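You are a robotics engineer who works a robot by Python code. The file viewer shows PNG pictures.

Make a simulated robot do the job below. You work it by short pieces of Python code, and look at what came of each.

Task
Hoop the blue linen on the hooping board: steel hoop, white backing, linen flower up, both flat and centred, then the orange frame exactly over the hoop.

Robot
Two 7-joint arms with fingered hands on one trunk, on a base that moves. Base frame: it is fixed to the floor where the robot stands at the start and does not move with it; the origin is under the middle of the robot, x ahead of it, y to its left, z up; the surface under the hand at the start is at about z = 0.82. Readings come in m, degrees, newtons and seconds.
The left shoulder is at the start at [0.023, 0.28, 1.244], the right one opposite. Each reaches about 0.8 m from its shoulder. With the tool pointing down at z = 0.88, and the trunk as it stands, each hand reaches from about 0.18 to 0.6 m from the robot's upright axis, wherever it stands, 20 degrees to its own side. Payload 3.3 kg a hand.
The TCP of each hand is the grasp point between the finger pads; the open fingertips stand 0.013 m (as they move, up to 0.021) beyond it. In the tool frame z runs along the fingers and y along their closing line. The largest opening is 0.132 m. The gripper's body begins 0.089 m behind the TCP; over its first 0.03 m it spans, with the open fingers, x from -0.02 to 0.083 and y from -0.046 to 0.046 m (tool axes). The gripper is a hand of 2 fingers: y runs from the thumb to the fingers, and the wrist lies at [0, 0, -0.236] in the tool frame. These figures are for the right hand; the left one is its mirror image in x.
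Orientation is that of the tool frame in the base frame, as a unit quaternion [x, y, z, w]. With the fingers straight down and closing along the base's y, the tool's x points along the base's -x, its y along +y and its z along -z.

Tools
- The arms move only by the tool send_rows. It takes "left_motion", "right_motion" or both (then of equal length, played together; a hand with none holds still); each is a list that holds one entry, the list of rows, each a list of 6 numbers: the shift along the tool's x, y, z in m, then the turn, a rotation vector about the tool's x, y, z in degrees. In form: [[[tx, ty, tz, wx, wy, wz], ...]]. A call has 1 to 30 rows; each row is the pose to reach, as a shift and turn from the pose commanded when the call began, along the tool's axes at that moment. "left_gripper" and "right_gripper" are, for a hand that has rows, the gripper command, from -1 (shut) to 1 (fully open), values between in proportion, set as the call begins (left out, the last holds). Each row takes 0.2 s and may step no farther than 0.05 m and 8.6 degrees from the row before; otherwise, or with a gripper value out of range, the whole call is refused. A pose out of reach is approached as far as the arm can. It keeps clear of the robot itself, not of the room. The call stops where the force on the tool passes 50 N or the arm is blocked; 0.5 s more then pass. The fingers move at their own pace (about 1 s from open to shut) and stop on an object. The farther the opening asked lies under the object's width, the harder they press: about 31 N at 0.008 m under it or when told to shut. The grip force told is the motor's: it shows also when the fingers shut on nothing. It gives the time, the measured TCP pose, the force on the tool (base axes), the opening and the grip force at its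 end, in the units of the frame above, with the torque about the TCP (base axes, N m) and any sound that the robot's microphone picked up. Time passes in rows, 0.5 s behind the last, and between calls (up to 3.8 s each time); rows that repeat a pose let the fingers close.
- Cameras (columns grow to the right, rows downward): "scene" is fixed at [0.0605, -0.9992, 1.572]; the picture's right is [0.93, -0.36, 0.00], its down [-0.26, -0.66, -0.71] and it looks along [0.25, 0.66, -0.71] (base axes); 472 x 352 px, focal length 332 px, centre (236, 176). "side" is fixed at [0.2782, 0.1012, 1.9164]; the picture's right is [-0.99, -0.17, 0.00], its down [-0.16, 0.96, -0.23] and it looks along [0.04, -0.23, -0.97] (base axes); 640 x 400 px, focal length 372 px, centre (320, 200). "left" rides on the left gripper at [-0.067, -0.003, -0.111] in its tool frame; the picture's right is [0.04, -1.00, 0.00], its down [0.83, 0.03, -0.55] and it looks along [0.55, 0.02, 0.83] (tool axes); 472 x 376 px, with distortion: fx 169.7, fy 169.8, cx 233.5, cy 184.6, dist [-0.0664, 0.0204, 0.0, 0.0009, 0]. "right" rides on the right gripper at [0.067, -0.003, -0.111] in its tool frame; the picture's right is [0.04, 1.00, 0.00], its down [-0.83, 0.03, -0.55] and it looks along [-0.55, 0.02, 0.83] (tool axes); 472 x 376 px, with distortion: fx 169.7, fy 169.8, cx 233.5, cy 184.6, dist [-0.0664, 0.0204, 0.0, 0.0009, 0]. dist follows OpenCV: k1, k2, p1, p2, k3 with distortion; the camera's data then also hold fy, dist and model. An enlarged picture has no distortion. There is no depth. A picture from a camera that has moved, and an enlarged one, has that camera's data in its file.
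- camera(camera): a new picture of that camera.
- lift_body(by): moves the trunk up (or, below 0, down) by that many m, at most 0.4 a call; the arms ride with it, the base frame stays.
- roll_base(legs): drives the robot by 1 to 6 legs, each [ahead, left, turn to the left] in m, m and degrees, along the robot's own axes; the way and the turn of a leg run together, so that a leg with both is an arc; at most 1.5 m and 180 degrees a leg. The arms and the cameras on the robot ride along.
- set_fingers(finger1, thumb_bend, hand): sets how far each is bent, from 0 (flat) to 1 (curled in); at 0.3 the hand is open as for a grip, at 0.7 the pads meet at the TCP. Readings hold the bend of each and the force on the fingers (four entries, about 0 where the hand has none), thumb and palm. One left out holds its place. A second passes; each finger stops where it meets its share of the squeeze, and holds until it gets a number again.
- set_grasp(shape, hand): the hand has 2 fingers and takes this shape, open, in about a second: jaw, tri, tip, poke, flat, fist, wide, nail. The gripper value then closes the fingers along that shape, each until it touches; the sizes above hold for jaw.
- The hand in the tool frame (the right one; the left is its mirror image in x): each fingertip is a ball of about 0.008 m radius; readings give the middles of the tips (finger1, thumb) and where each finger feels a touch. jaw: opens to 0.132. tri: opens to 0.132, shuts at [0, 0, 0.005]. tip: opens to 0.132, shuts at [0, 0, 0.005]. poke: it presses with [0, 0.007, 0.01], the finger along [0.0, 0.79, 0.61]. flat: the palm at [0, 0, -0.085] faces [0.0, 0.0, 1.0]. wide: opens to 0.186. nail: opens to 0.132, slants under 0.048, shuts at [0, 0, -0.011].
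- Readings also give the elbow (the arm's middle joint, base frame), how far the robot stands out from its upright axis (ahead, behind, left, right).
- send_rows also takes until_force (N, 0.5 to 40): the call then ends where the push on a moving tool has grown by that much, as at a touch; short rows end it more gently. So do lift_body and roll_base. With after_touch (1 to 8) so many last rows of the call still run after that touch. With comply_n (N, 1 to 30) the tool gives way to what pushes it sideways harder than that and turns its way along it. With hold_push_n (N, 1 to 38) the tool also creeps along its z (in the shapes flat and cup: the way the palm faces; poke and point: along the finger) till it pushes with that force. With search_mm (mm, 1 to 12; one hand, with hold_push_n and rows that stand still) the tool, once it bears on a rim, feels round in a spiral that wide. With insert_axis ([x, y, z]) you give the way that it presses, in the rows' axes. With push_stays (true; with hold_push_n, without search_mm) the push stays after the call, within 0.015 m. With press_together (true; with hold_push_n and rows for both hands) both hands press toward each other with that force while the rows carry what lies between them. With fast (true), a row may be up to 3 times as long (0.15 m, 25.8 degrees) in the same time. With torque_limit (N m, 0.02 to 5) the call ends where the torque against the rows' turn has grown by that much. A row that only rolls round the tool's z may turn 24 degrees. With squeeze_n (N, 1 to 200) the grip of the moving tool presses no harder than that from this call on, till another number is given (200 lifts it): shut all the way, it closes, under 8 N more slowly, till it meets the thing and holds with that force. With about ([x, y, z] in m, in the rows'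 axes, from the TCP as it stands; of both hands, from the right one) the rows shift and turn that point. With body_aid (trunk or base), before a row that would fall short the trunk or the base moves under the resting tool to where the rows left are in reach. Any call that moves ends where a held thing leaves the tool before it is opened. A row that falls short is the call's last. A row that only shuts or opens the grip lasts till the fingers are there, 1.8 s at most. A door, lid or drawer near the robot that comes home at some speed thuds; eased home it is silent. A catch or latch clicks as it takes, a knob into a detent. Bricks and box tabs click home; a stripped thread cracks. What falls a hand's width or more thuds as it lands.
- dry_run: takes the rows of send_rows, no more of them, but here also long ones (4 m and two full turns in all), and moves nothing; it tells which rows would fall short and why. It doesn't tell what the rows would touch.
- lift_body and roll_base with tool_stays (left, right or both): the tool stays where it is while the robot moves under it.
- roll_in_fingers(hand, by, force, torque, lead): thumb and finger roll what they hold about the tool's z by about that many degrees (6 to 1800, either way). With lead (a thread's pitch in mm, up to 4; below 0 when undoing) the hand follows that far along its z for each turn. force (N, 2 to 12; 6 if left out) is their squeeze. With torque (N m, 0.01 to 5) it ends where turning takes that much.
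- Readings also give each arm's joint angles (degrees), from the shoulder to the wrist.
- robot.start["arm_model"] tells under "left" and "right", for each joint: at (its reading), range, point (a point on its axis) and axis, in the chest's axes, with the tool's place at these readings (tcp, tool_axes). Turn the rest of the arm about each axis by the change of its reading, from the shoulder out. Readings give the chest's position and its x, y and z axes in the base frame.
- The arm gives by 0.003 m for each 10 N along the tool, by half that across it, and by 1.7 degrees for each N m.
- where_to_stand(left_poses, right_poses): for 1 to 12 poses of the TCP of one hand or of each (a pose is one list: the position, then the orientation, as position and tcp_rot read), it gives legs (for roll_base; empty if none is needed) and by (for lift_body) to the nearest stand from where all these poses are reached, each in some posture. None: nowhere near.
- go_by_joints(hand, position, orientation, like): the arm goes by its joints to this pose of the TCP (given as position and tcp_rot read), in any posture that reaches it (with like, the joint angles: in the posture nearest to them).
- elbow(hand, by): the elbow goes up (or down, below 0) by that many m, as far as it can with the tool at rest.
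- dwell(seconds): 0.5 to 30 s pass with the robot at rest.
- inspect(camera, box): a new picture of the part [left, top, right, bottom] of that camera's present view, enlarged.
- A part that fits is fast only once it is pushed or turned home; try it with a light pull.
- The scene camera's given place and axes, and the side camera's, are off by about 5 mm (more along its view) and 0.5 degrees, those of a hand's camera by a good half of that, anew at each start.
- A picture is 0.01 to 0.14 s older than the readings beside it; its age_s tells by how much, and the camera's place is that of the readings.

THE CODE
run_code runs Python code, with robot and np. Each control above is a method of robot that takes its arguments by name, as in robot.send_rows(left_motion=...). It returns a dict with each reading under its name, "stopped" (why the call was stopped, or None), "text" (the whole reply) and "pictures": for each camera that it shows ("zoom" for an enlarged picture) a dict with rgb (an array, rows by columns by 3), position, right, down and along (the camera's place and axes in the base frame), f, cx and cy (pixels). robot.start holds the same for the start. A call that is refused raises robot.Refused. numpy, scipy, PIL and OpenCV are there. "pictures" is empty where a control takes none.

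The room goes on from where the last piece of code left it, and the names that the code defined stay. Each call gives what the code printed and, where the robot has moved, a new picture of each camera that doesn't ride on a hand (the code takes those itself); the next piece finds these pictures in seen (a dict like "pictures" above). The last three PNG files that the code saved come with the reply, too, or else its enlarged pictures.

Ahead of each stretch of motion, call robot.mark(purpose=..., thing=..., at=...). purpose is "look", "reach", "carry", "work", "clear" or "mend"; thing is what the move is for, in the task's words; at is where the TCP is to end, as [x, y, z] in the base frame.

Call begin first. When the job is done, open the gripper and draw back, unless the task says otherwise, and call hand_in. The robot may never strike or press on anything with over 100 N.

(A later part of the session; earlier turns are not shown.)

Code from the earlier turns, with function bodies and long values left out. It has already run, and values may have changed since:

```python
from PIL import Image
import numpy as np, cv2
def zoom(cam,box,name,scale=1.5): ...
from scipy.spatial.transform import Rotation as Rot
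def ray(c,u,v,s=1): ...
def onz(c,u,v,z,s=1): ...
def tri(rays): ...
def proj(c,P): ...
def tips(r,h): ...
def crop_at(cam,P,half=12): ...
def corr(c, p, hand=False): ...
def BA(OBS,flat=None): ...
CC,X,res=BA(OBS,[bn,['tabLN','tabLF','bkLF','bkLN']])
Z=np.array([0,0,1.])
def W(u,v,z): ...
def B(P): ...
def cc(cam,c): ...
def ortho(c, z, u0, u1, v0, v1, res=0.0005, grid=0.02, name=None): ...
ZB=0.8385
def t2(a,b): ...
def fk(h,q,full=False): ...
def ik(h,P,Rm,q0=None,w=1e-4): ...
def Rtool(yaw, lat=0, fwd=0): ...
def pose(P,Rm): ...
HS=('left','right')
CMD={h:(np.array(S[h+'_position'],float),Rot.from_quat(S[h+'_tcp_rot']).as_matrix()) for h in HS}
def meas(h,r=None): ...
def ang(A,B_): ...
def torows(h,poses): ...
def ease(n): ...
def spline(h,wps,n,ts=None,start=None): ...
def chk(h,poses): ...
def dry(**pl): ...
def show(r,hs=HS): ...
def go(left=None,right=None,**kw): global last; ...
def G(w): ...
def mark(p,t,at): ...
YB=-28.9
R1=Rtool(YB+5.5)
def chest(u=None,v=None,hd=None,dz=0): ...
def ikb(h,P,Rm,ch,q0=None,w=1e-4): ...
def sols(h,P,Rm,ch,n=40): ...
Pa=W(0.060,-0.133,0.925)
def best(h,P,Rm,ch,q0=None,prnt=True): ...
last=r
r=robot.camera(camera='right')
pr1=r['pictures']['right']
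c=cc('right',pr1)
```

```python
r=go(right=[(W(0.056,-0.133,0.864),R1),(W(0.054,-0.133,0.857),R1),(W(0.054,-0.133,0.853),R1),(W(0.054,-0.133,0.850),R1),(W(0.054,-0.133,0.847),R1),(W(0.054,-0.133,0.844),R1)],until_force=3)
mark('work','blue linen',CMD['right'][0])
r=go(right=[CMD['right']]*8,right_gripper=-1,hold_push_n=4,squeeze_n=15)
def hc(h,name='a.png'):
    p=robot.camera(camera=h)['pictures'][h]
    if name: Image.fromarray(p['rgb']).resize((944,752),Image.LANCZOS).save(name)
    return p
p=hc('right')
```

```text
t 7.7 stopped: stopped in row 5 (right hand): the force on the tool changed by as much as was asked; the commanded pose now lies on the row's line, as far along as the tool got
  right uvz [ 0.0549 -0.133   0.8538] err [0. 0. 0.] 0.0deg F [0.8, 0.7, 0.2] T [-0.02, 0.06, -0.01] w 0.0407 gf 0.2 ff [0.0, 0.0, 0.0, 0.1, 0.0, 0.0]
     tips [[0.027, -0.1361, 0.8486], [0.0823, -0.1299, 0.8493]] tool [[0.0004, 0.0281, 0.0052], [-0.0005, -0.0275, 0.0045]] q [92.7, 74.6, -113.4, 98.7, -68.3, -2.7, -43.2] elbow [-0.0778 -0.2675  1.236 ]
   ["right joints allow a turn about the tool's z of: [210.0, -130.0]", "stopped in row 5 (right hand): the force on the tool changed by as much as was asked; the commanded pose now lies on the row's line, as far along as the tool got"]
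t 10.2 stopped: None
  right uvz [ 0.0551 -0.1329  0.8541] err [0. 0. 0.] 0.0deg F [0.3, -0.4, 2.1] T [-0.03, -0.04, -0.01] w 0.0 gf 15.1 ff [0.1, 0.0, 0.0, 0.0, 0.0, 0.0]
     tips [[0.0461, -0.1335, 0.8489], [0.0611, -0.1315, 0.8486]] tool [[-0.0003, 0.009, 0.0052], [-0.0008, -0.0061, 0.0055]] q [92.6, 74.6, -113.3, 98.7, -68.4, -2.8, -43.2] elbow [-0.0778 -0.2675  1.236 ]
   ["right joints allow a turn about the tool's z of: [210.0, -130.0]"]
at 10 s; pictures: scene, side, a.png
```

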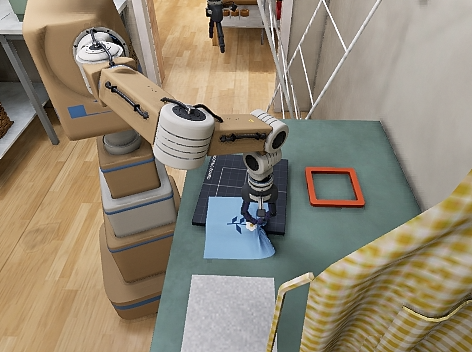

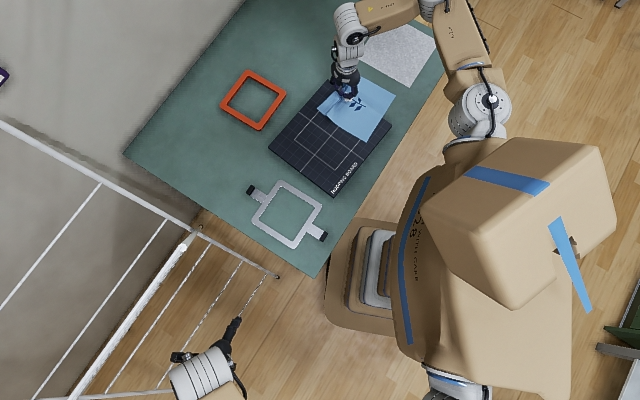

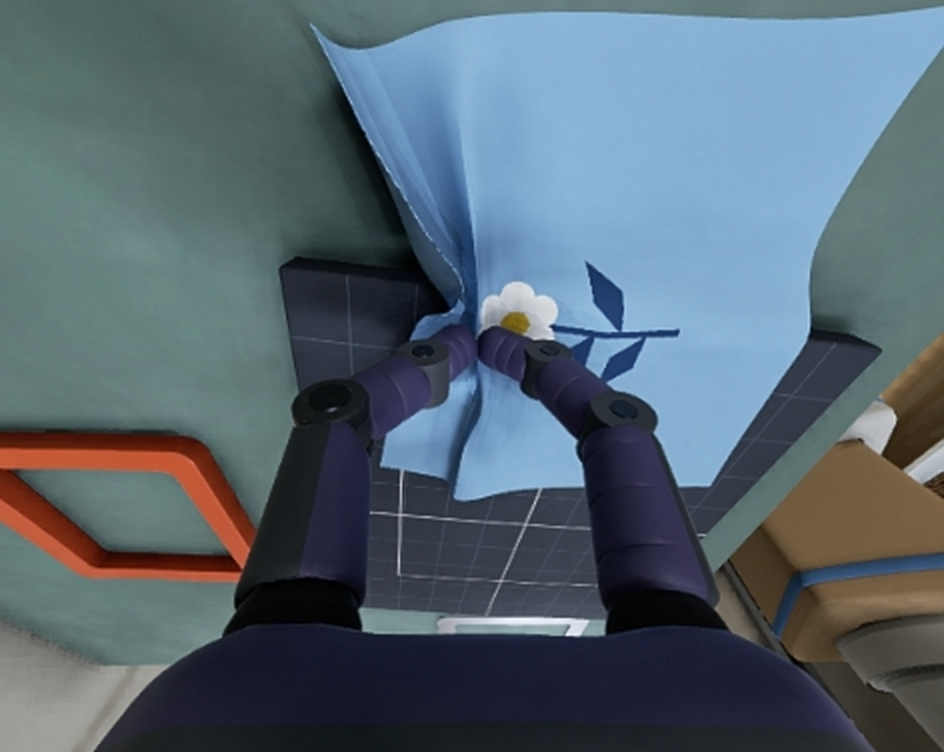

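```python
z1=zoom('scene',[195,180,305,265],'a.png',2)
z2=zoom('side',[300,65,410,145],'b.png',1.5)
z3=zoom('right',[150,100,330,260],'c.png',2)
```

```text
at 10 s; pictures: a.png, b.png, c.png
```

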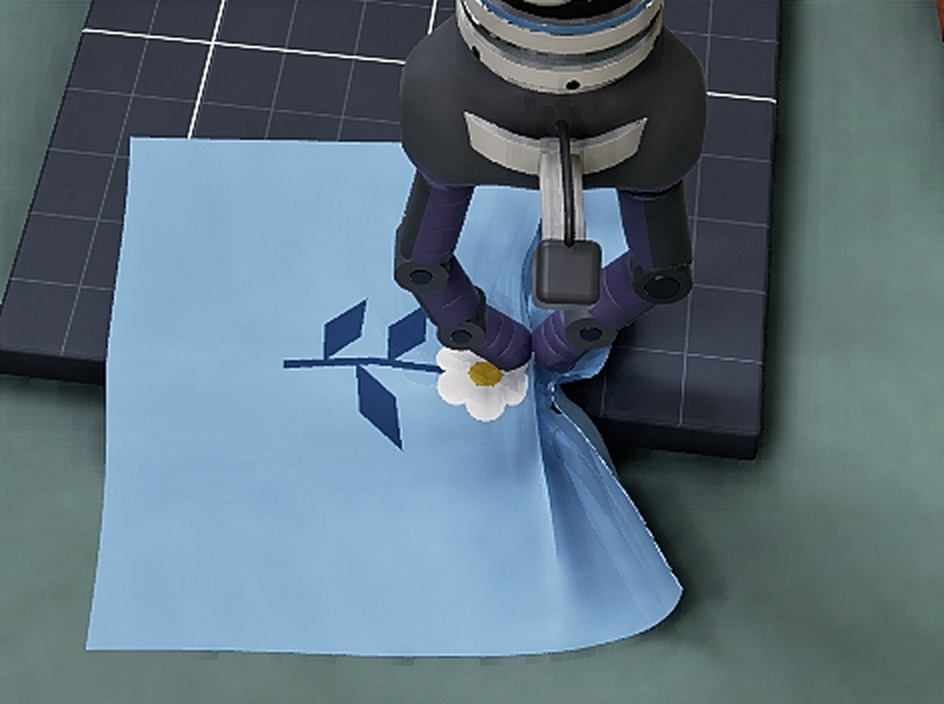

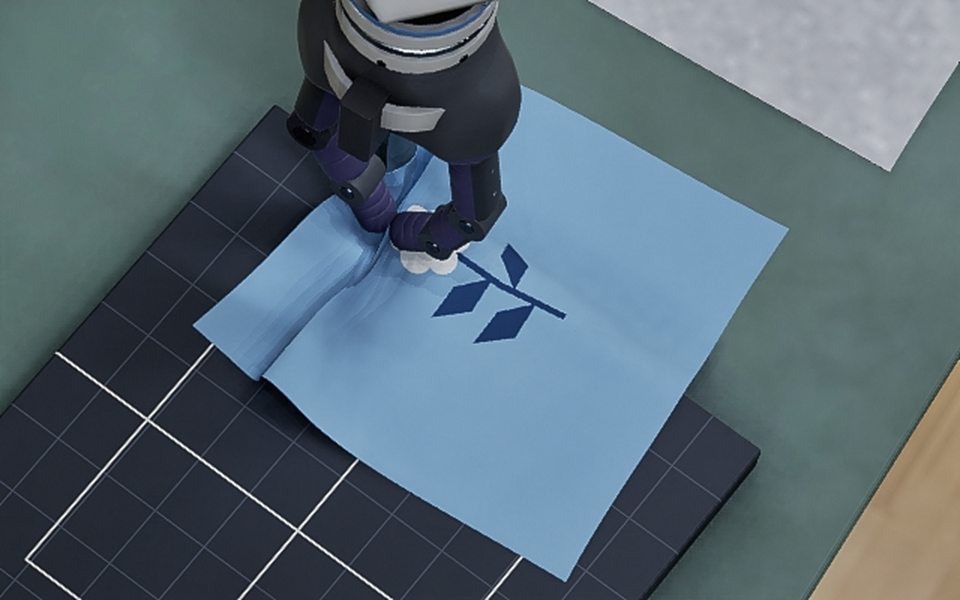

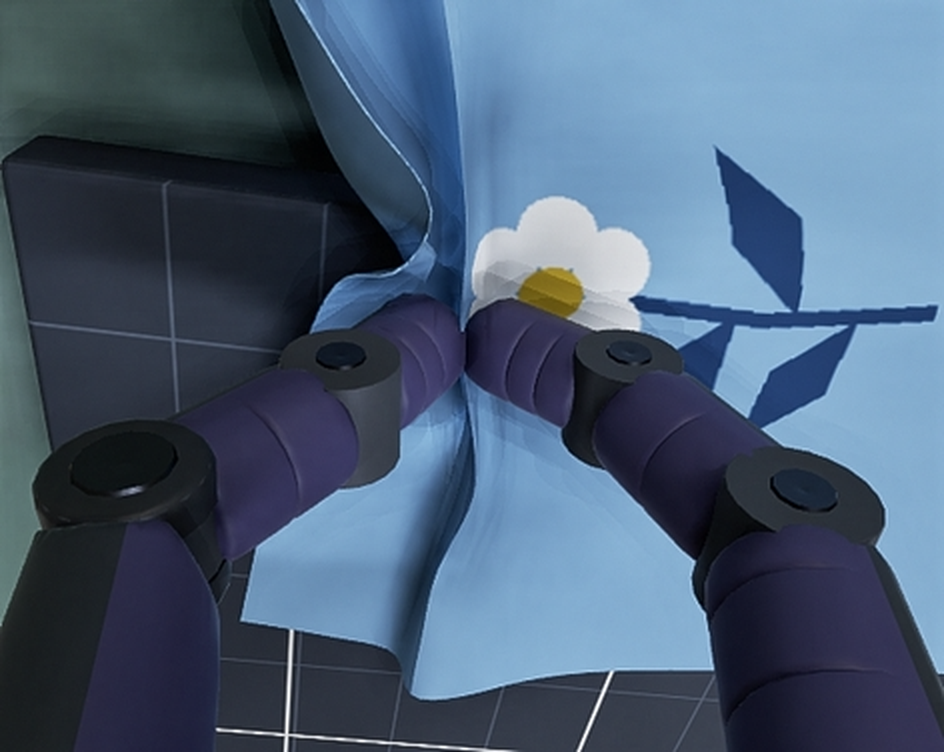

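```python
Rp=Rtool(YB+1,0,24)
pp=spline('right',[(W(0.066,-0.133,0.868),R1),(W(0.16,-0.143,0.868),Rtool(YB+4,0,6))],10,ts=[0.2,1])
Pend=W(0.297,-0.162,0.848)
pall=spline('right',[(W(0.066,-0.133,0.868),R1),(W(0.16,-0.143,0.868),Rtool(YB+4,0,6)),(W(0.25,-0.155,0.856),Rtool(YB+2,0,18)),(Pend,Rp)],22,ts=[0.08,0.45,0.8,1])
d=dry(right=pall)
if 'every row' in d['text']:
    mark('carry','blue linen',Pend)
    r=go(right=pall)
    p=hc('right')
    z2=zoom('side',[230,10,390,130],'b.png',1.5)
    z1=zoom('scene',[250,180,410,300],'c.png',2)
```

```text
{'right': array([0.017, 2.106])}
every row is in reach
right fingertips at the last pose, as now bent (base frame): [[0.5, -0.641, 0.838], [0.512, -0.647, 0.844]]
t 15.8 stopped: None
  right uvz [ 0.2955 -0.1621  0.8456] err [-1.3  0.6 -2.4] 0.2deg F [-1.4, 0.3, 0.2] T [0.0, -0.04, -0.01] w 0.0 gf 15.6 ff [0.1, 0.0, 0.0, 0.0, 0.1, 0.0]
     tips [[0.2906, -0.1615, 0.8377], [0.3033, -0.1611, 0.843]] tool [[-0.0006, 0.0077, 0.0052], [-0.0008, -0.0061, 0.0055]] q [80.0, 50.7, -112.4, 36.0, -41.9, 10.8, -64.4] elbow [-0.0279 -0.164   1.1945]
   ["right joints allow a turn about the tool's z of: [360.0, -130.0]"]
at 16 s; pictures: scene, side, a.png, b.png, c.png
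```

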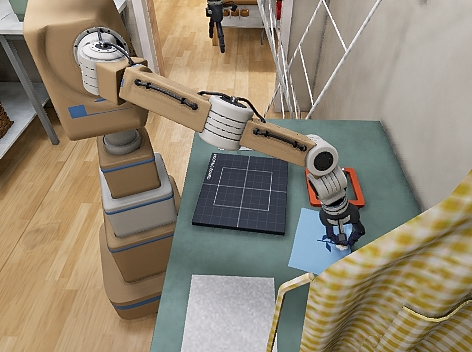

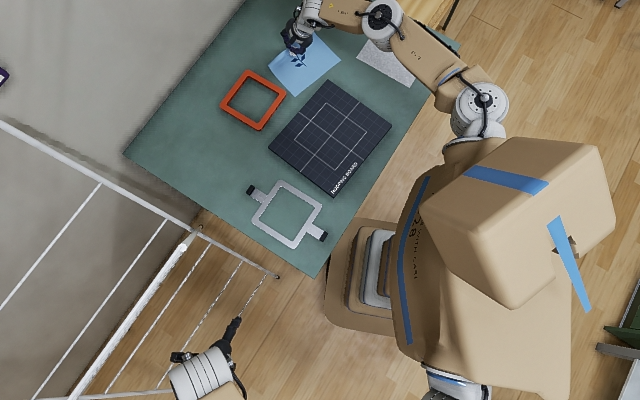

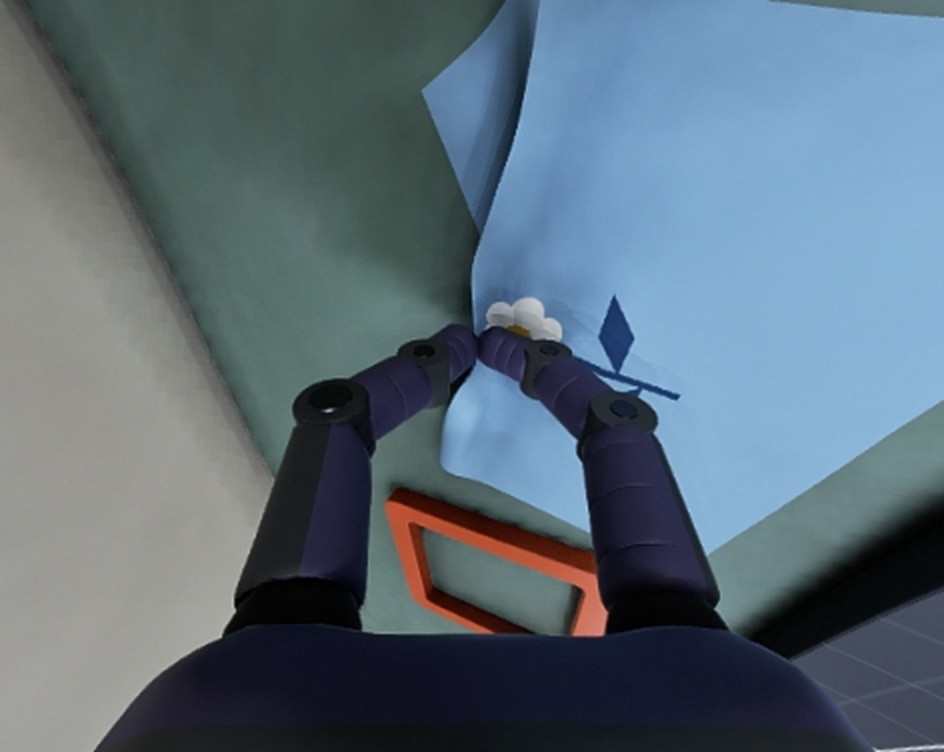

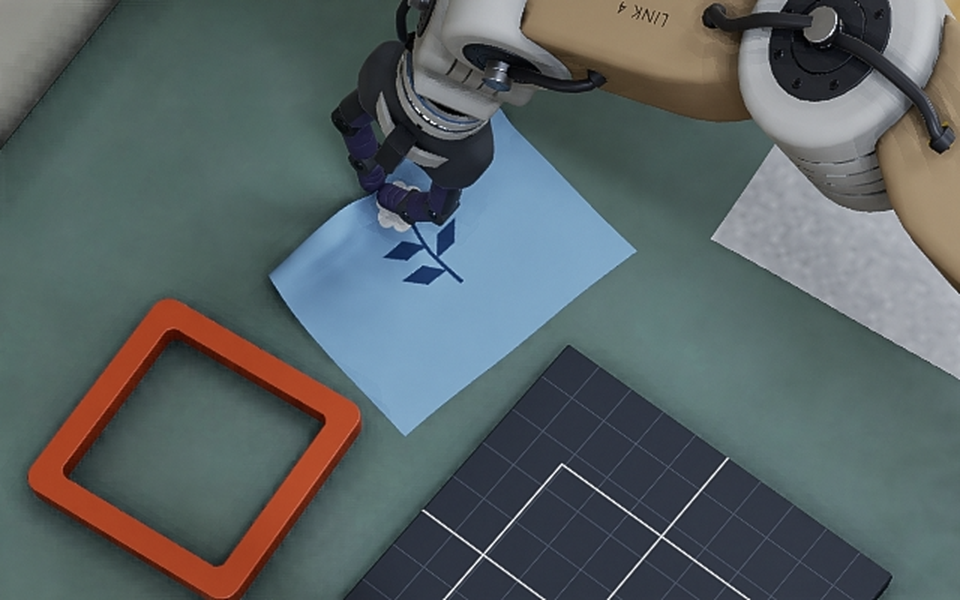

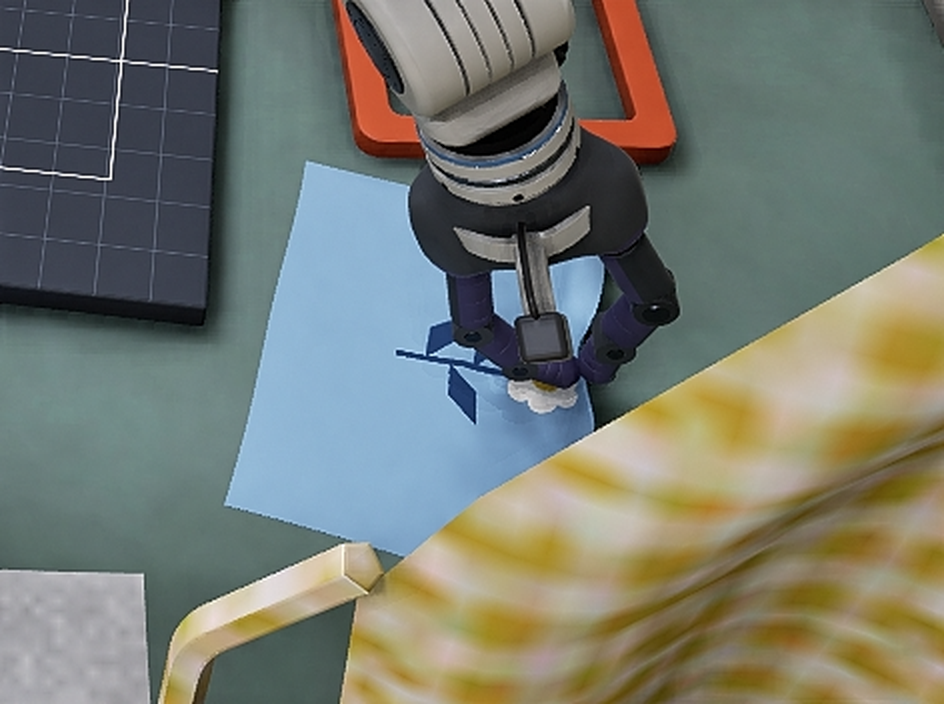

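```python
c=cc('side',z2)
for q in [(405,435),(636,251),(270,277),(500,110)]: print(q,B(onz(c,*q,0.8235,1.5)))
c=cc('right',p)
for q in [(422,92),(480,232),(445,470),(710,552)]: print(q,B(onz(c,*q,0.8235,2)))
z3=zoom('right',[150,0,330,150],'a.png',2)
z4=zoom('right',[170,140,320,280],'b.png',2)
z5=zoom('side',[255,25,335,85],'c.png',1.5)
```

```text
(405, 435) [ 0.1769 -0.0396  0.8235]
(636, 251) [ 0.1421 -0.2388  0.8235]
(270, 277) [ 0.3197 -0.0727  0.8235]
(500, 110) [ 0.2801 -0.2665  0.8235]
(422, 92) [ 0.3278 -0.2421  0.8235]
(480, 232) [ 0.3034 -0.1995  0.8235]
(445, 470) [ 0.3155 -0.0565  0.8235]
(710, 552) [ 0.1719 -0.0715  0.8235]
at 16 s; pictures: a.png, b.png, c.png
```

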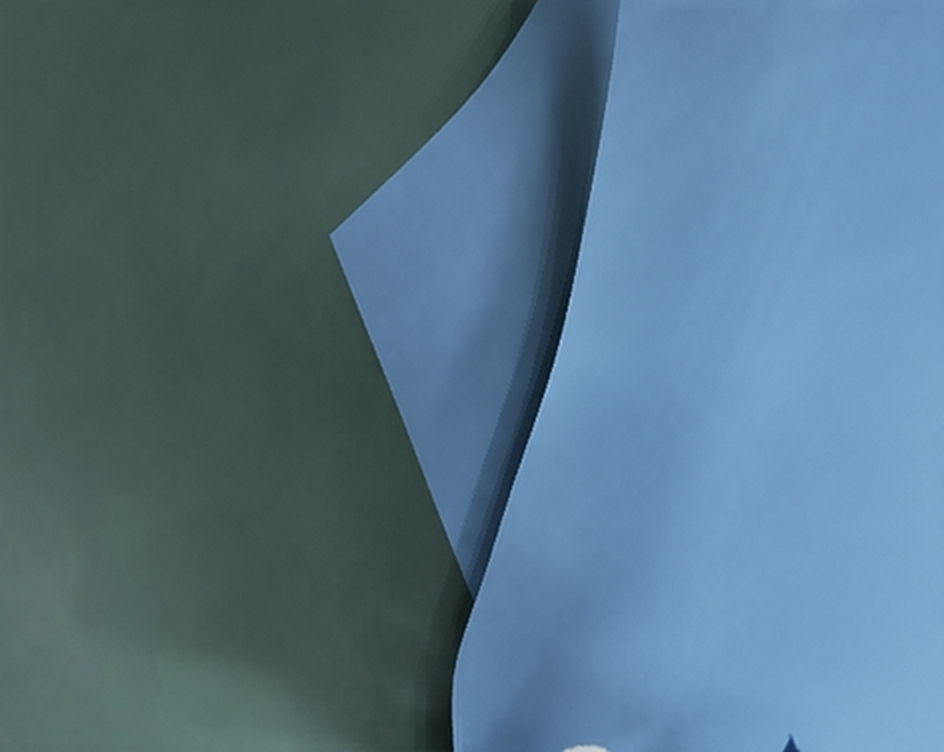

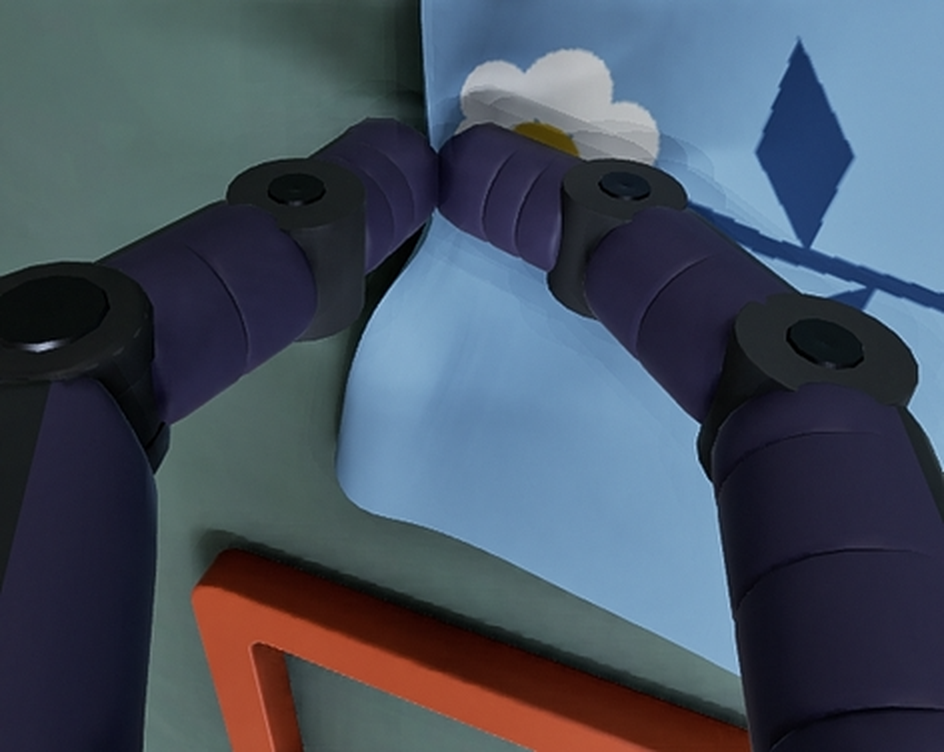

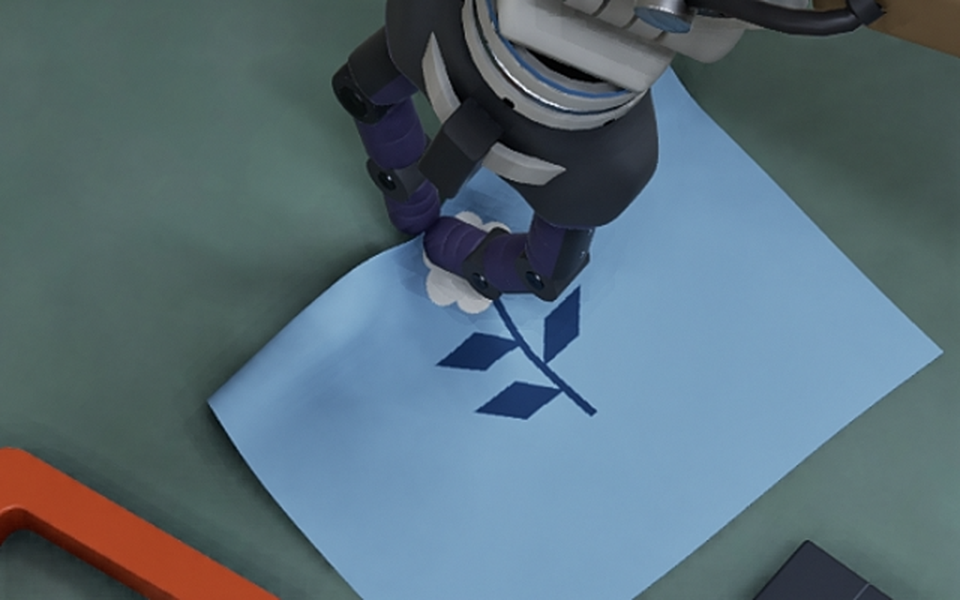

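```python
HB_N=np.array([-0.1783,0.2577]);HB_F=np.array([0.0827,0.286])
YH=YB+96.1
RL=Rtool(YH,8);RR=Rtool(YH,15)
for latL,latR in [(8,15),(15,20),(0,25)]:
    RL=Rtool(YH,latL);RR=Rtool(YH,latR)
    pl_=spline('left',[(W(-0.19,0.40,0.96),Rtool(YB+60,5)),(W(*HB_N,0.90),RL),(W(*HB_N,0.838),RL)],30)
    pr_=spline('right',[(W(0.27,-0.12,0.92),Rtool(YB+10,0,20)),(W(0.1,0.22,0.92),Rtool(YB+85,latR)),(W(*HB_F,0.89),RR),(W(*HB_F,0.838),RR)],30)
    dry(left=pl_,right=pr_)
```

```text
{'left': array([0.04 , 7.469]), 'right': array([0.033, 5.012])}
left hand would fall short: row 25, 26, 27, 28, 29, 30 (row 25: the arm would meet the robot's body; short by 0.009 m and 3.0 degrees; the last pose is in reach with the trunk moved by -0.25 m; with body_aid the robot looks for a place from which the rows are in reach)
left fingertips at the last pose, as now bent (base frame): [[0.263, -0.114, 0.834], [0.32, 0.023, 0.835]]
right fingertips at the last pose, as now bent (base frame): [[0.532, -0.156, 0.831], [0.537, -0.143, 0.831]]
{'left': array([0.039, 7.522]), 'right': array([0.033, 5.017])}
left hand would fall short: row 26, 27, 28 (row 26: the arm would meet the robot's body; short by 0.016 m and 2.0 degrees; the last pose is in reach with the trunk moved by 0.05 m; with body_aid the robot looks for a place from which the rows are in reach)
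left fingertips at the last pose, as now bent (base frame): [[0.263, -0.114, 0.835], [0.321, 0.023, 0.835]]
right fingertips at the last pose, as now bent (base frame): [[0.532, -0.156, 0.831], [0.538, -0.143, 0.831]]
{'left': array([0.039, 7.478]), 'right': array([0.033, 5.034])}
left hand would fall short: row 25, 26, 27, 28, 29, 30 (row 25: the arm would meet the robot's body; short by 0.017 m and 5.0 degrees; the last pose is in reach with the trunk moved by -0.3 m; with body_aid the robot looks for a place from which the rows are in reach)
left fingertips at the last pose, as now bent (base frame): [[0.262, -0.114, 0.834], [0.32, 0.024, 0.835]]
right fingertips at the last pose, as now bent (base frame): [[0.533, -0.156, 0.832], [0.538, -0.143, 0.832]]
at 16 s; pictures: scene, side
```

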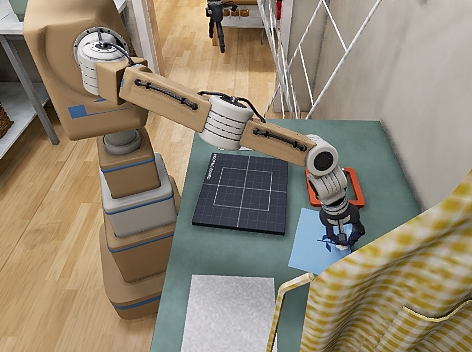

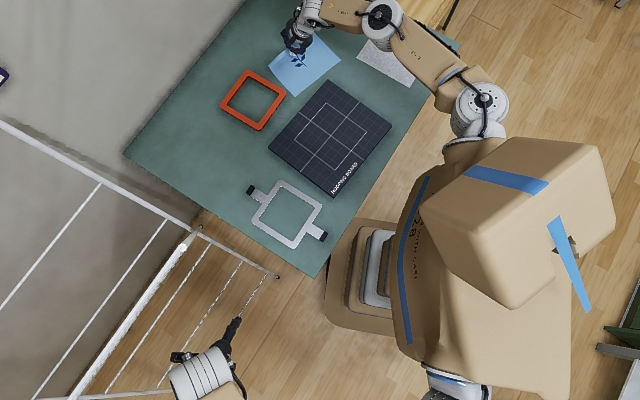

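```python
def basexy(r=None): return np.array((r or last)['robot x, y, heading'],float)
def rotabout(pose_,deg,c=None):
    c=np.r_[basexy()[:2],0] if c is None else c
    Rz=Rot.from_euler('z',deg,degrees=True).as_matrix(); return (c+Rz@(pose_[0]-c),Rz@pose_[1])
def tipat(P,Rm): return (P-0.005*Rm[:,2],Rm)
RL=Rtool(YH,3);RR=Rtool(YH,22)
gL=tipat(W(*HB_N,0.834),RL);gR=tipat(W(*HB_F,0.834),RR)
up=lambda p,dz:(p[0]+dz*Z,p[1])
pl_=spline('left',[(W(-0.20,0.46,0.96),Rtool(YB+70,2)),rotabout(up(gL,0.05),10),rotabout(gL,10)],30)
pr_=spline('right',[(W(0.27,-0.12,0.92),Rtool(YB+10,0,20)),(W(0.1,0.22,0.92),Rtool(YB+85,20)),rotabout(up(gR,0.05),10),rotabout(gR,10)],30)
dry(left=pl_,right=pr_)
```

```text
{'left': array([0.047, 7.814]), 'right': array([0.043, 5.717])}
right hand would fall short: row 24 (row 24: the arm would meet the robot's body; short by 0.012 m and 2.0 degrees; another posture of the arm reaches the last pose; with body_aid the robot looks for a place from which the rows are in reach)
left fingertips at the last pose, as now bent (base frame): [[0.277, -0.066, 0.835], [0.31, 0.08, 0.836]]
right fingertips at the last pose, as now bent (base frame): [[0.549, -0.06, 0.832], [0.552, -0.046, 0.832]]
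at 16 s; pictures: scene, side
```

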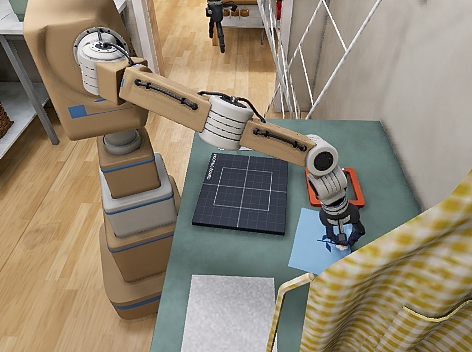

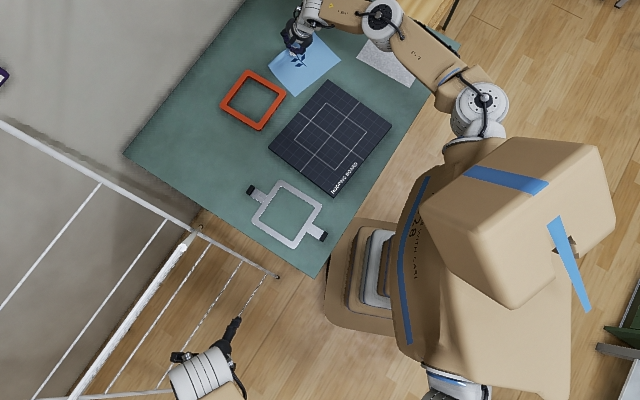

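```python
def dq(**pl):
    r=robot.dry_run(**{h+'_motion':torows(h,p) for h,p in pl.items()})
    return ' | '.join(l[:170] for l in r['text'].split('\n') if 'fingertips' not in l)
for turn,latL,latR in [(8,3,18),(8,8,22),(10,8,18),(10,3,16),(7,8,16),(7,3,20)]:
    RL=Rtool(YH,latL);RR=Rtool(YH,latR)
    gL=tipat(W(*HB_N,0.834),RL);gR=tipat(W(*HB_F,0.834),RR)
    pl_=spline('left',[(W(-0.20,0.46,0.96),Rtool(YB+70,2)),rotabout(up(gL,0.05),turn),rotabout(gL,turn)],30)
    pr_=spline('right',[(W(0.27,-0.12,0.92),Rtool(YB+10,0,20)),(W(0.1,0.22,0.92),Rtool(YB+85,18)),rotabout(up(gR,0.05),turn),rotabout(gR,turn)],30)
    print(turn,latL,latR,dq(left=pl_,right=pr_))
```

```text
8 3 18 right hand would fall short: row 25, 26, 27, 28, 29, 30 (row 25: the arm would meet the robot's body; short by 0.014 m and 3.0 degrees; another posture of the arm reaches
8 8 22 right hand would fall short: row 27 (row 27: the arm would meet the robot's body; short by 0.008 m and 0.0 degrees; another posture of the arm reaches the last pose; with
10 8 18 right hand would fall short: row 24, 25, 26, 27, 28, 29, 30 (row 24: the arm would meet the robot's body; short by 0.021 m and 3.0 degrees; no clear posture reaches the l
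10 3 16 right hand would fall short: row 24, 25, 26, 27, 28, 29, 30 (row 24: the arm would meet the robot's body; short by 0.026 m and 4.0 degrees; no clear posture reaches the l
7 8 16 right hand would fall short: row 25, 26, 27, 28, 29, 30 (row 25: the arm would meet the robot's body; short by 0.008 m and 2.0 degrees; the last pose is in reach with the
7 3 20 right hand would fall short: row 28 (row 28: the arm would meet the robot's body; short by 0.009 m and 0.0 degrees; another posture of the arm reaches the last pose; with
at 16 s; pictures: scene, side
```

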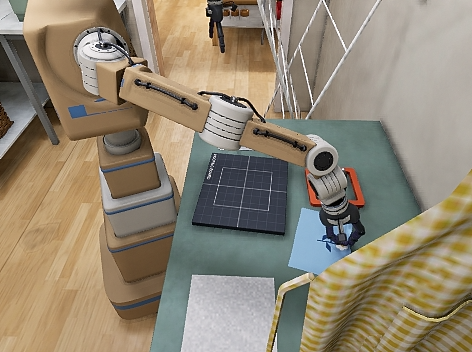

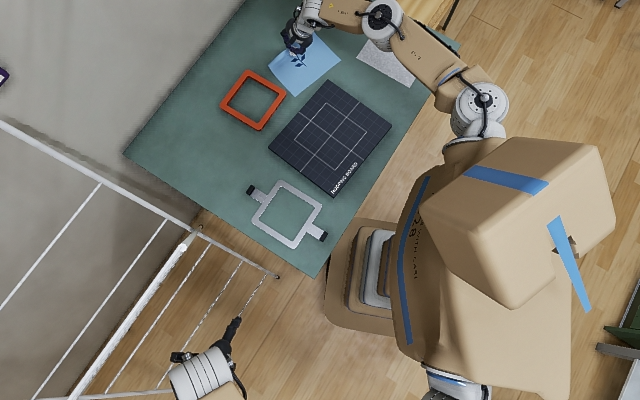

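```python
for turn,latL,latR in [(8,3,26),(8,8,26),(7,5,26),(8,3,30),(6,5,24),(5,8,24),(10,3,28)]:
    RL=Rtool(YH,latL);RR=Rtool(YH,latR)
    gL=tipat(W(*HB_N,0.834),RL);gR=tipat(W(*HB_F,0.834),RR)
    pl_=spline('left',[(W(-0.20,0.46,0.96),Rtool(YB+70,2)),rotabout(up(gL,0.05),turn),rotabout(gL,turn)],30)
    pr_=spline('right',[(W(0.27,-0.12,0.92),Rtool(YB+10,0,20)),(W(0.1,0.22,0.92),Rtool(YB+85,22)),rotabout(up(gR,0.05),turn),rotabout(gR,turn)],30)
    print(turn,latL,latR,dq(left=pl_,right=pr_))
```

```text
8 3 26 every row is in reach
8 8 26 every row is in reach
7 5 26 every row is in reach
8 3 30 every row is in reach
6 5 24 every row is in reach
5 8 24 every row is in reach
10 3 28 right hand would fall short: row 27 (row 27: the arm would meet the robot's body; short by 0.015 m and 0.0 degrees; another posture of the arm reaches the last pose; with
at 16 s; pictures: scene, side
```

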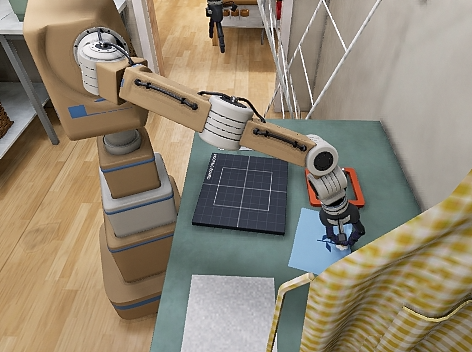

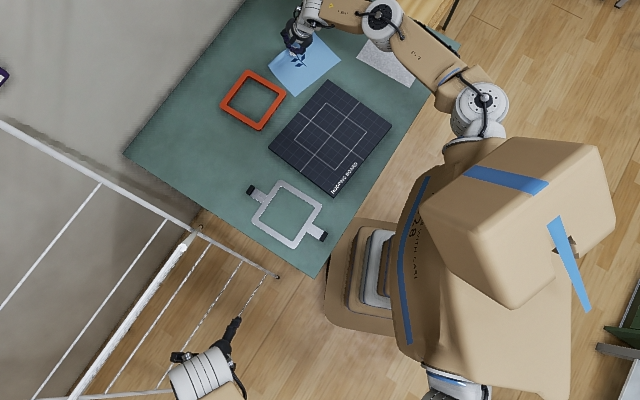

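```python
mark('clear','blue linen',W(0.29,-0.155,0.90))
P0,R0=CMD['right']
r=go(right=[(P0+0.002*Z,R0),(P0+0.005*Z,R0),(P0+0.008*Z,R0),(P0+0.012*Z,R0),(P0+0.02*Z,R0),(W(0.294,-0.159,0.885),R0),(W(0.29,-0.155,0.90),R0)],right_gripper=G(0.056))
p=hc('right')
z2=zoom('side',[230,10,390,130],'b.png',1.5)
```

```text
t 17.8 stopped: None
  right uvz [ 0.2885 -0.1541  0.8981] err [-0.9  1.5 -1.9] 0.2deg F [-0.1, 0.0, -0.6] T [0.01, 0.03, 0.0] w 0.0557 gf 0.0 ff [0.0, 0.1, 0.0, 0.0, 0.0, 0.0]
     tips [[0.2571, -0.1549, 0.8783], [0.3232, -0.1539, 0.9085]] tool [[0.0004, 0.0367, 0.0053], [0.0003, -0.0359, 0.0046]] q [90.0, 57.2, -110.8, 49.7, -50.6, 3.4, -63.9] elbow [-0.0345 -0.1897  1.2301]
   ["right joints allow a turn about the tool's z of: [360.0, -120.0]"]
at 18 s; pictures: scene, side, a.png, b.png
```

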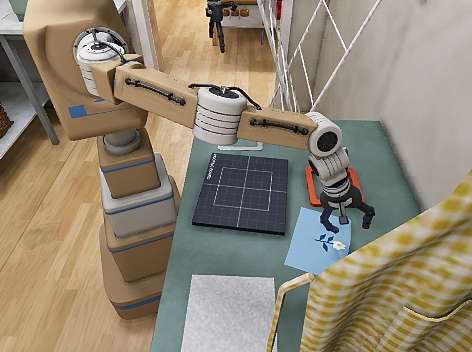

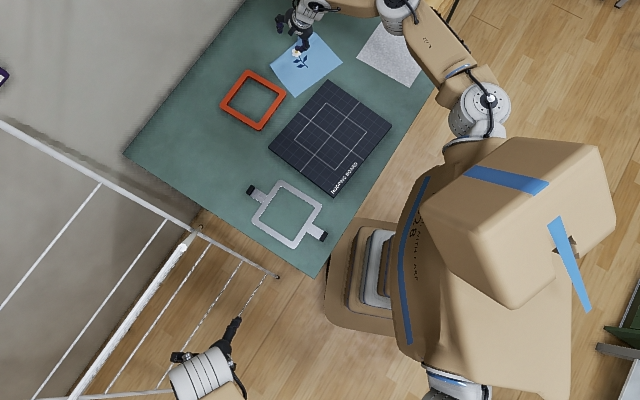

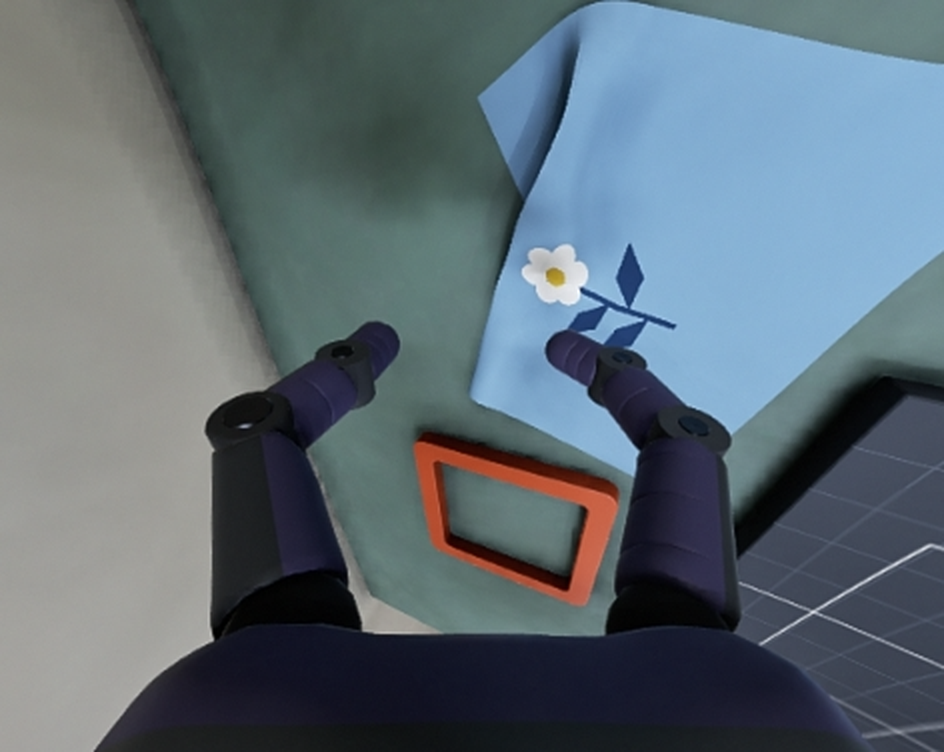

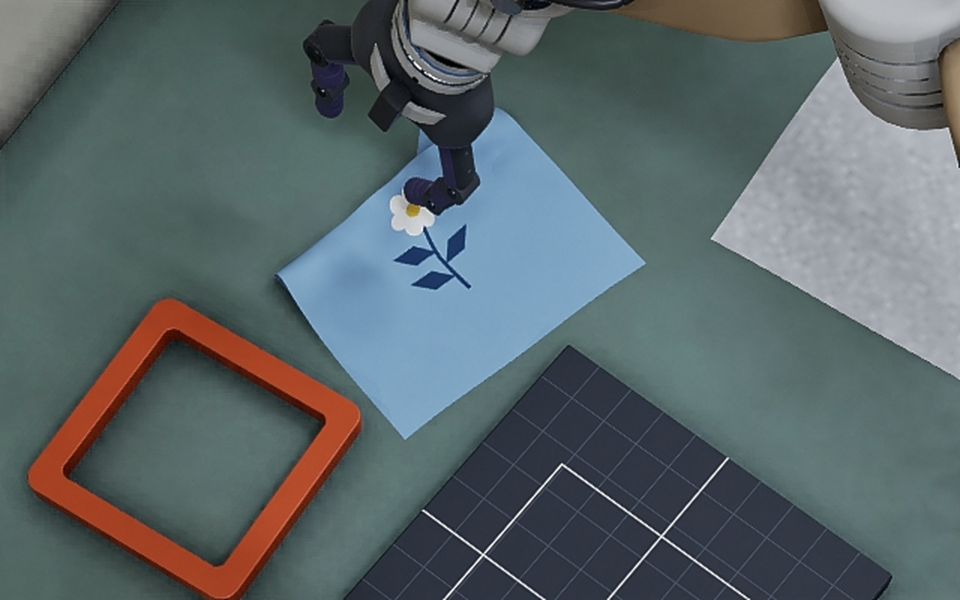

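```python
turn=7;RL=Rtool(YH,5);RR=Rtool(YH,26)
gL=tipat(W(*HB_N,0.834),RL);gR=tipat(W(*HB_F,0.834),RR)
pl_=spline('left',[(W(-0.20,0.46,0.96),Rtool(YB+70,2)),rotabout(up(gL,0.055),turn)],26)
pr_=spline('right',[(W(0.2,0.03,0.915),Rtool(YB+45,15,15)),up(gR,0.055)],26)
d=dry(left=pl_,right=pr_)
def roll(legs,**kw):
    global last
    old=basexy();r=robot.roll_base(legs=legs,**kw);last=r
    for h in HS: CMD[h]=meas(h,r)
    print('base',old,'->',basexy(),B(np.r_[basexy()[:2],0])[:2]);show(r);return r
if 'every row' in d['text']:
    mark('reach','steel hoop',gR[0])
    r=go(left=pl_,right=pr_,left_gripper=G(0.056))
    if r['stopped'] is None:
        r=roll([[0,0,-turn]],tool_stays='right')
pL=hc('left','a.png');pR=hc('right','b.png')
```

```text
{'left': array([0.04 , 8.428]), 'right': array([0.026, 4.875])}
every row is in reach
left fingertips at the last pose, as now bent (base frame): [[0.273, -0.08, 0.89], [0.314, 0.063, 0.891]]
right fingertips at the last pose, as now bent (base frame): [[0.52, -0.181, 0.887], [0.548, -0.114, 0.887]]
t 24.1 stopped: None
  left uvz [-0.1946  0.2903  0.8948] err [-1.2 -0.   0.8] 0.2deg F [0.3, 0.0, -0.6] T [-0.01, -0.01, 0.0] w 0.0549 gf 0.0 ff [0.0, 0.0, 0.1, 0.1, 0.1, 0.0]
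     tips [[-0.1861, 0.2562, 0.8898], [-0.2025, 0.3255, 0.8894]] tool [[0.0002, 0.0351, 0.0051], [-0.0002, -0.0361, 0.0053]] q [96.8, -13.8, -108.1, 96.6, -70.3, -1.7, 94.2] elbow [-0.2821  0.4669  1.269 ]
  right uvz [0.0789 0.2865 0.8926] err [-1.1  1.4 -0.9] 0.2deg F [-0.4, 0.4, -0.2] T [0.02, 0.04, -0.01] w 0.0557 gf 0.1 ff [0.1, 0.0, 0.0, 0.0, 0.0, 0.0]
     tips [[0.0853, 0.2503, 0.8881], [0.0775, 0.3224, 0.8885]] tool [[0.0004, 0.0367, 0.0053], [0.0003, -0.0359, 0.0046]] q [94.9, -1.1, -119.8, 68.5, -65.5, -11.9, -85.0] elbow [-0.0607  0.0895  1.2542]
   ["left joints allow a turn about the tool's z of: [60.0, -80.0]", "right joints allow a turn about the tool's z of: [280.0, -100.0]"]
base [-0.003  -0.0033 -0.1   ] -> [-0.0002  0.0002 -6.9   ] [-0.4572  0.1573]
t 25.8 stopped: None
  left uvz [-0.1814  0.2573  0.8947] err [0. 0. 0.] 0.0deg F [-0.1, -1.2, 0.2] T [-0.02, 0.02, -0.01] w 0.0549 gf 0.1 ff [0.0, 0.0, 0.0, 0.1, 0.1, 0.0]
     tips [[-0.1771, 0.2225, 0.8897], [-0.185, 0.2933, 0.8893]] tool [[0.0002, 0.0351, 0.0051], [-0.0002, -0.0361, 0.0053]] q [96.8, -13.9, -108.0, 96.6, -70.3, -1.6, 94.3] elbow [-0.249   0.4388  1.2676]
  right uvz [0.0792 0.2851 0.8921] err [0. 0. 0.] 0.0deg F [0.1, 0.2, -0.2] T [0.01, -0.02, 0.02] w 0.0557 gf 0.1 ff [0.0, 0.0, 0.0, 0.0, 0.0, 0.0]
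     tips [[0.0858, 0.2489, 0.8876], [0.0776, 0.321, 0.888]] tool [[0.0004, 0.0367, 0.0053], [0.0003, -0.0359, 0.0046]] q [92.8, -12.4, -121.7, 53.0, -62.4, -5.8, -94.5] elbow [-0.1027  0.0901  1.2434]
at 26 s; pictures: scene, side, a.png, b.png
```

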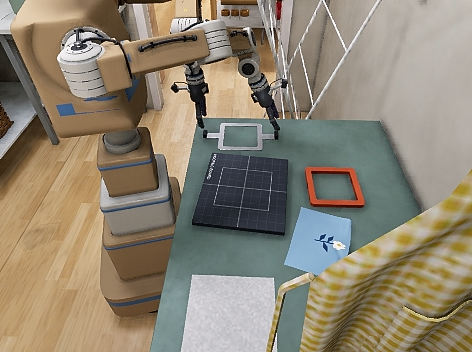

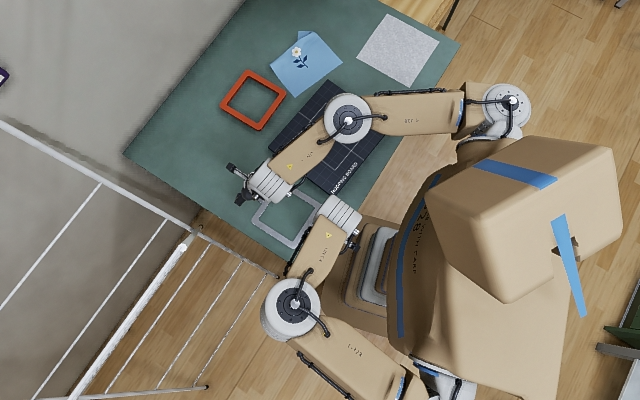

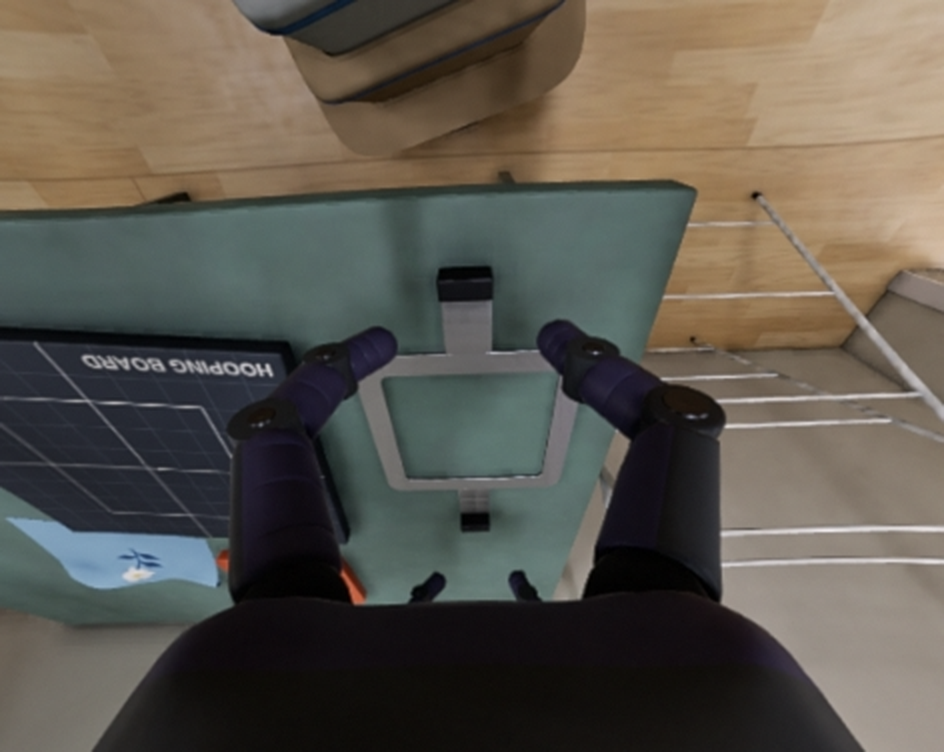

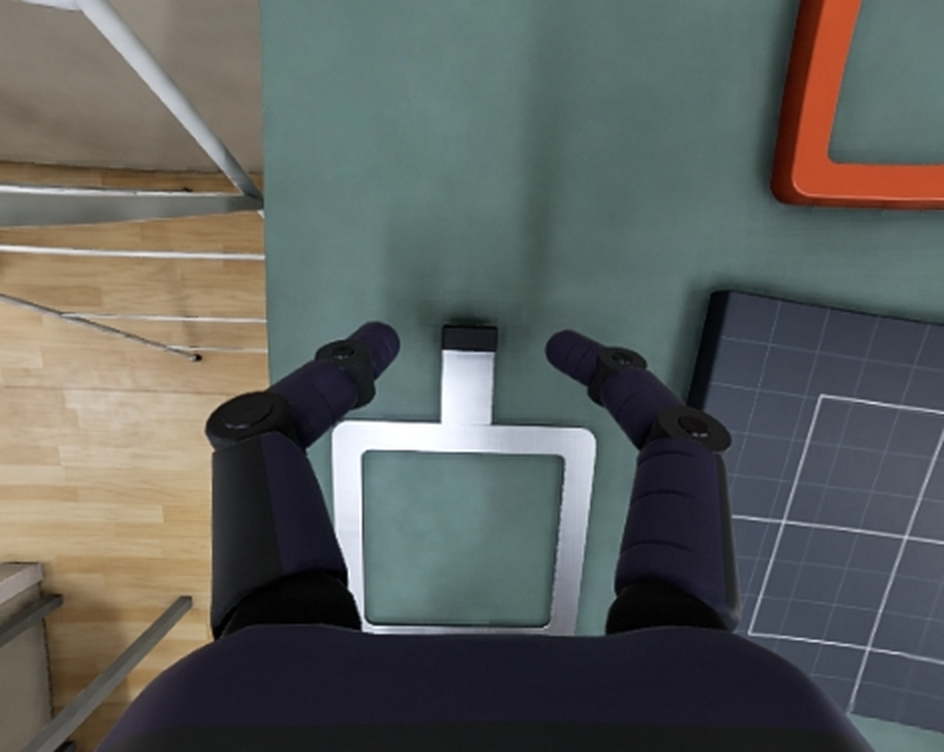

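```python
zL=zoom('left',[170,110,300,210],'a.png',2)
zR=zoom('right',[170,130,300,230],'b.png',2)
for q in [(187,193),(140,203),(505,172)]: print('leg',B(onz(pL,*q,0,2)))
for nm,q,z in [('cH',(287,341),0.839),('sqH',(203,407),0.839),('cLF',(343,543),0.839),('crL',(153,469),0.839),('tabLN',(696,190),0.823)]:
    print(nm,B(onz(pL,*q,z,2)),B(X[nm]))
c=cc('right',pR)
for nm,q,z in [('cLF',(727,291),0.839),('sqF',(821,396),0.839),('crL',(785,521),0.839),('sqH',(752,634),0.839)]:
    print(nm,B(onz(c,*q,z,2)),B(X[nm]))
print(proj(pL,tips(last,'left'))*2, proj(c,tips(last,'right'))*2)
```

```text
leg [-0.0348 -0.5059  0.    ]
leg [-0.0028 -0.6528  0.    ]
leg [-0.1263  0.3611  0.    ]
cH [-0.1454  0.156   0.839 ] [-0.1287  0.1483  0.8388]
sqH [-0.0868  0.0814  0.839 ] [-0.0799  0.0796  0.8388]
cLF [0.1122 0.1439 0.839 ] [0.1282 0.1494 0.8387]
crL [-0.0082  0.0044  0.839 ] [-0.0002  0.0793  0.8388]
tabLN [-0.2348  0.3639  0.823 ] [-0.2307  0.3664  0.8231]
cLF [0.1296 0.1497 0.839 ] [0.1282 0.1494 0.8387]
sqF [0.0803 0.077  0.839 ] [0.0796 0.0802 0.8388]
crL [0.0007 0.076  0.839 ] [-0.0002  0.0793  0.8388]
sqH [-0.0802  0.0745  0.839 ] [-0.0799  0.0796  0.8388]
[[379.1677 353.9105]
 [558.9537 346.1458]] [[565.6334 351.7884]
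 [379.8446 346.3954]]
at 26 s; pictures: a.png, b.png
```

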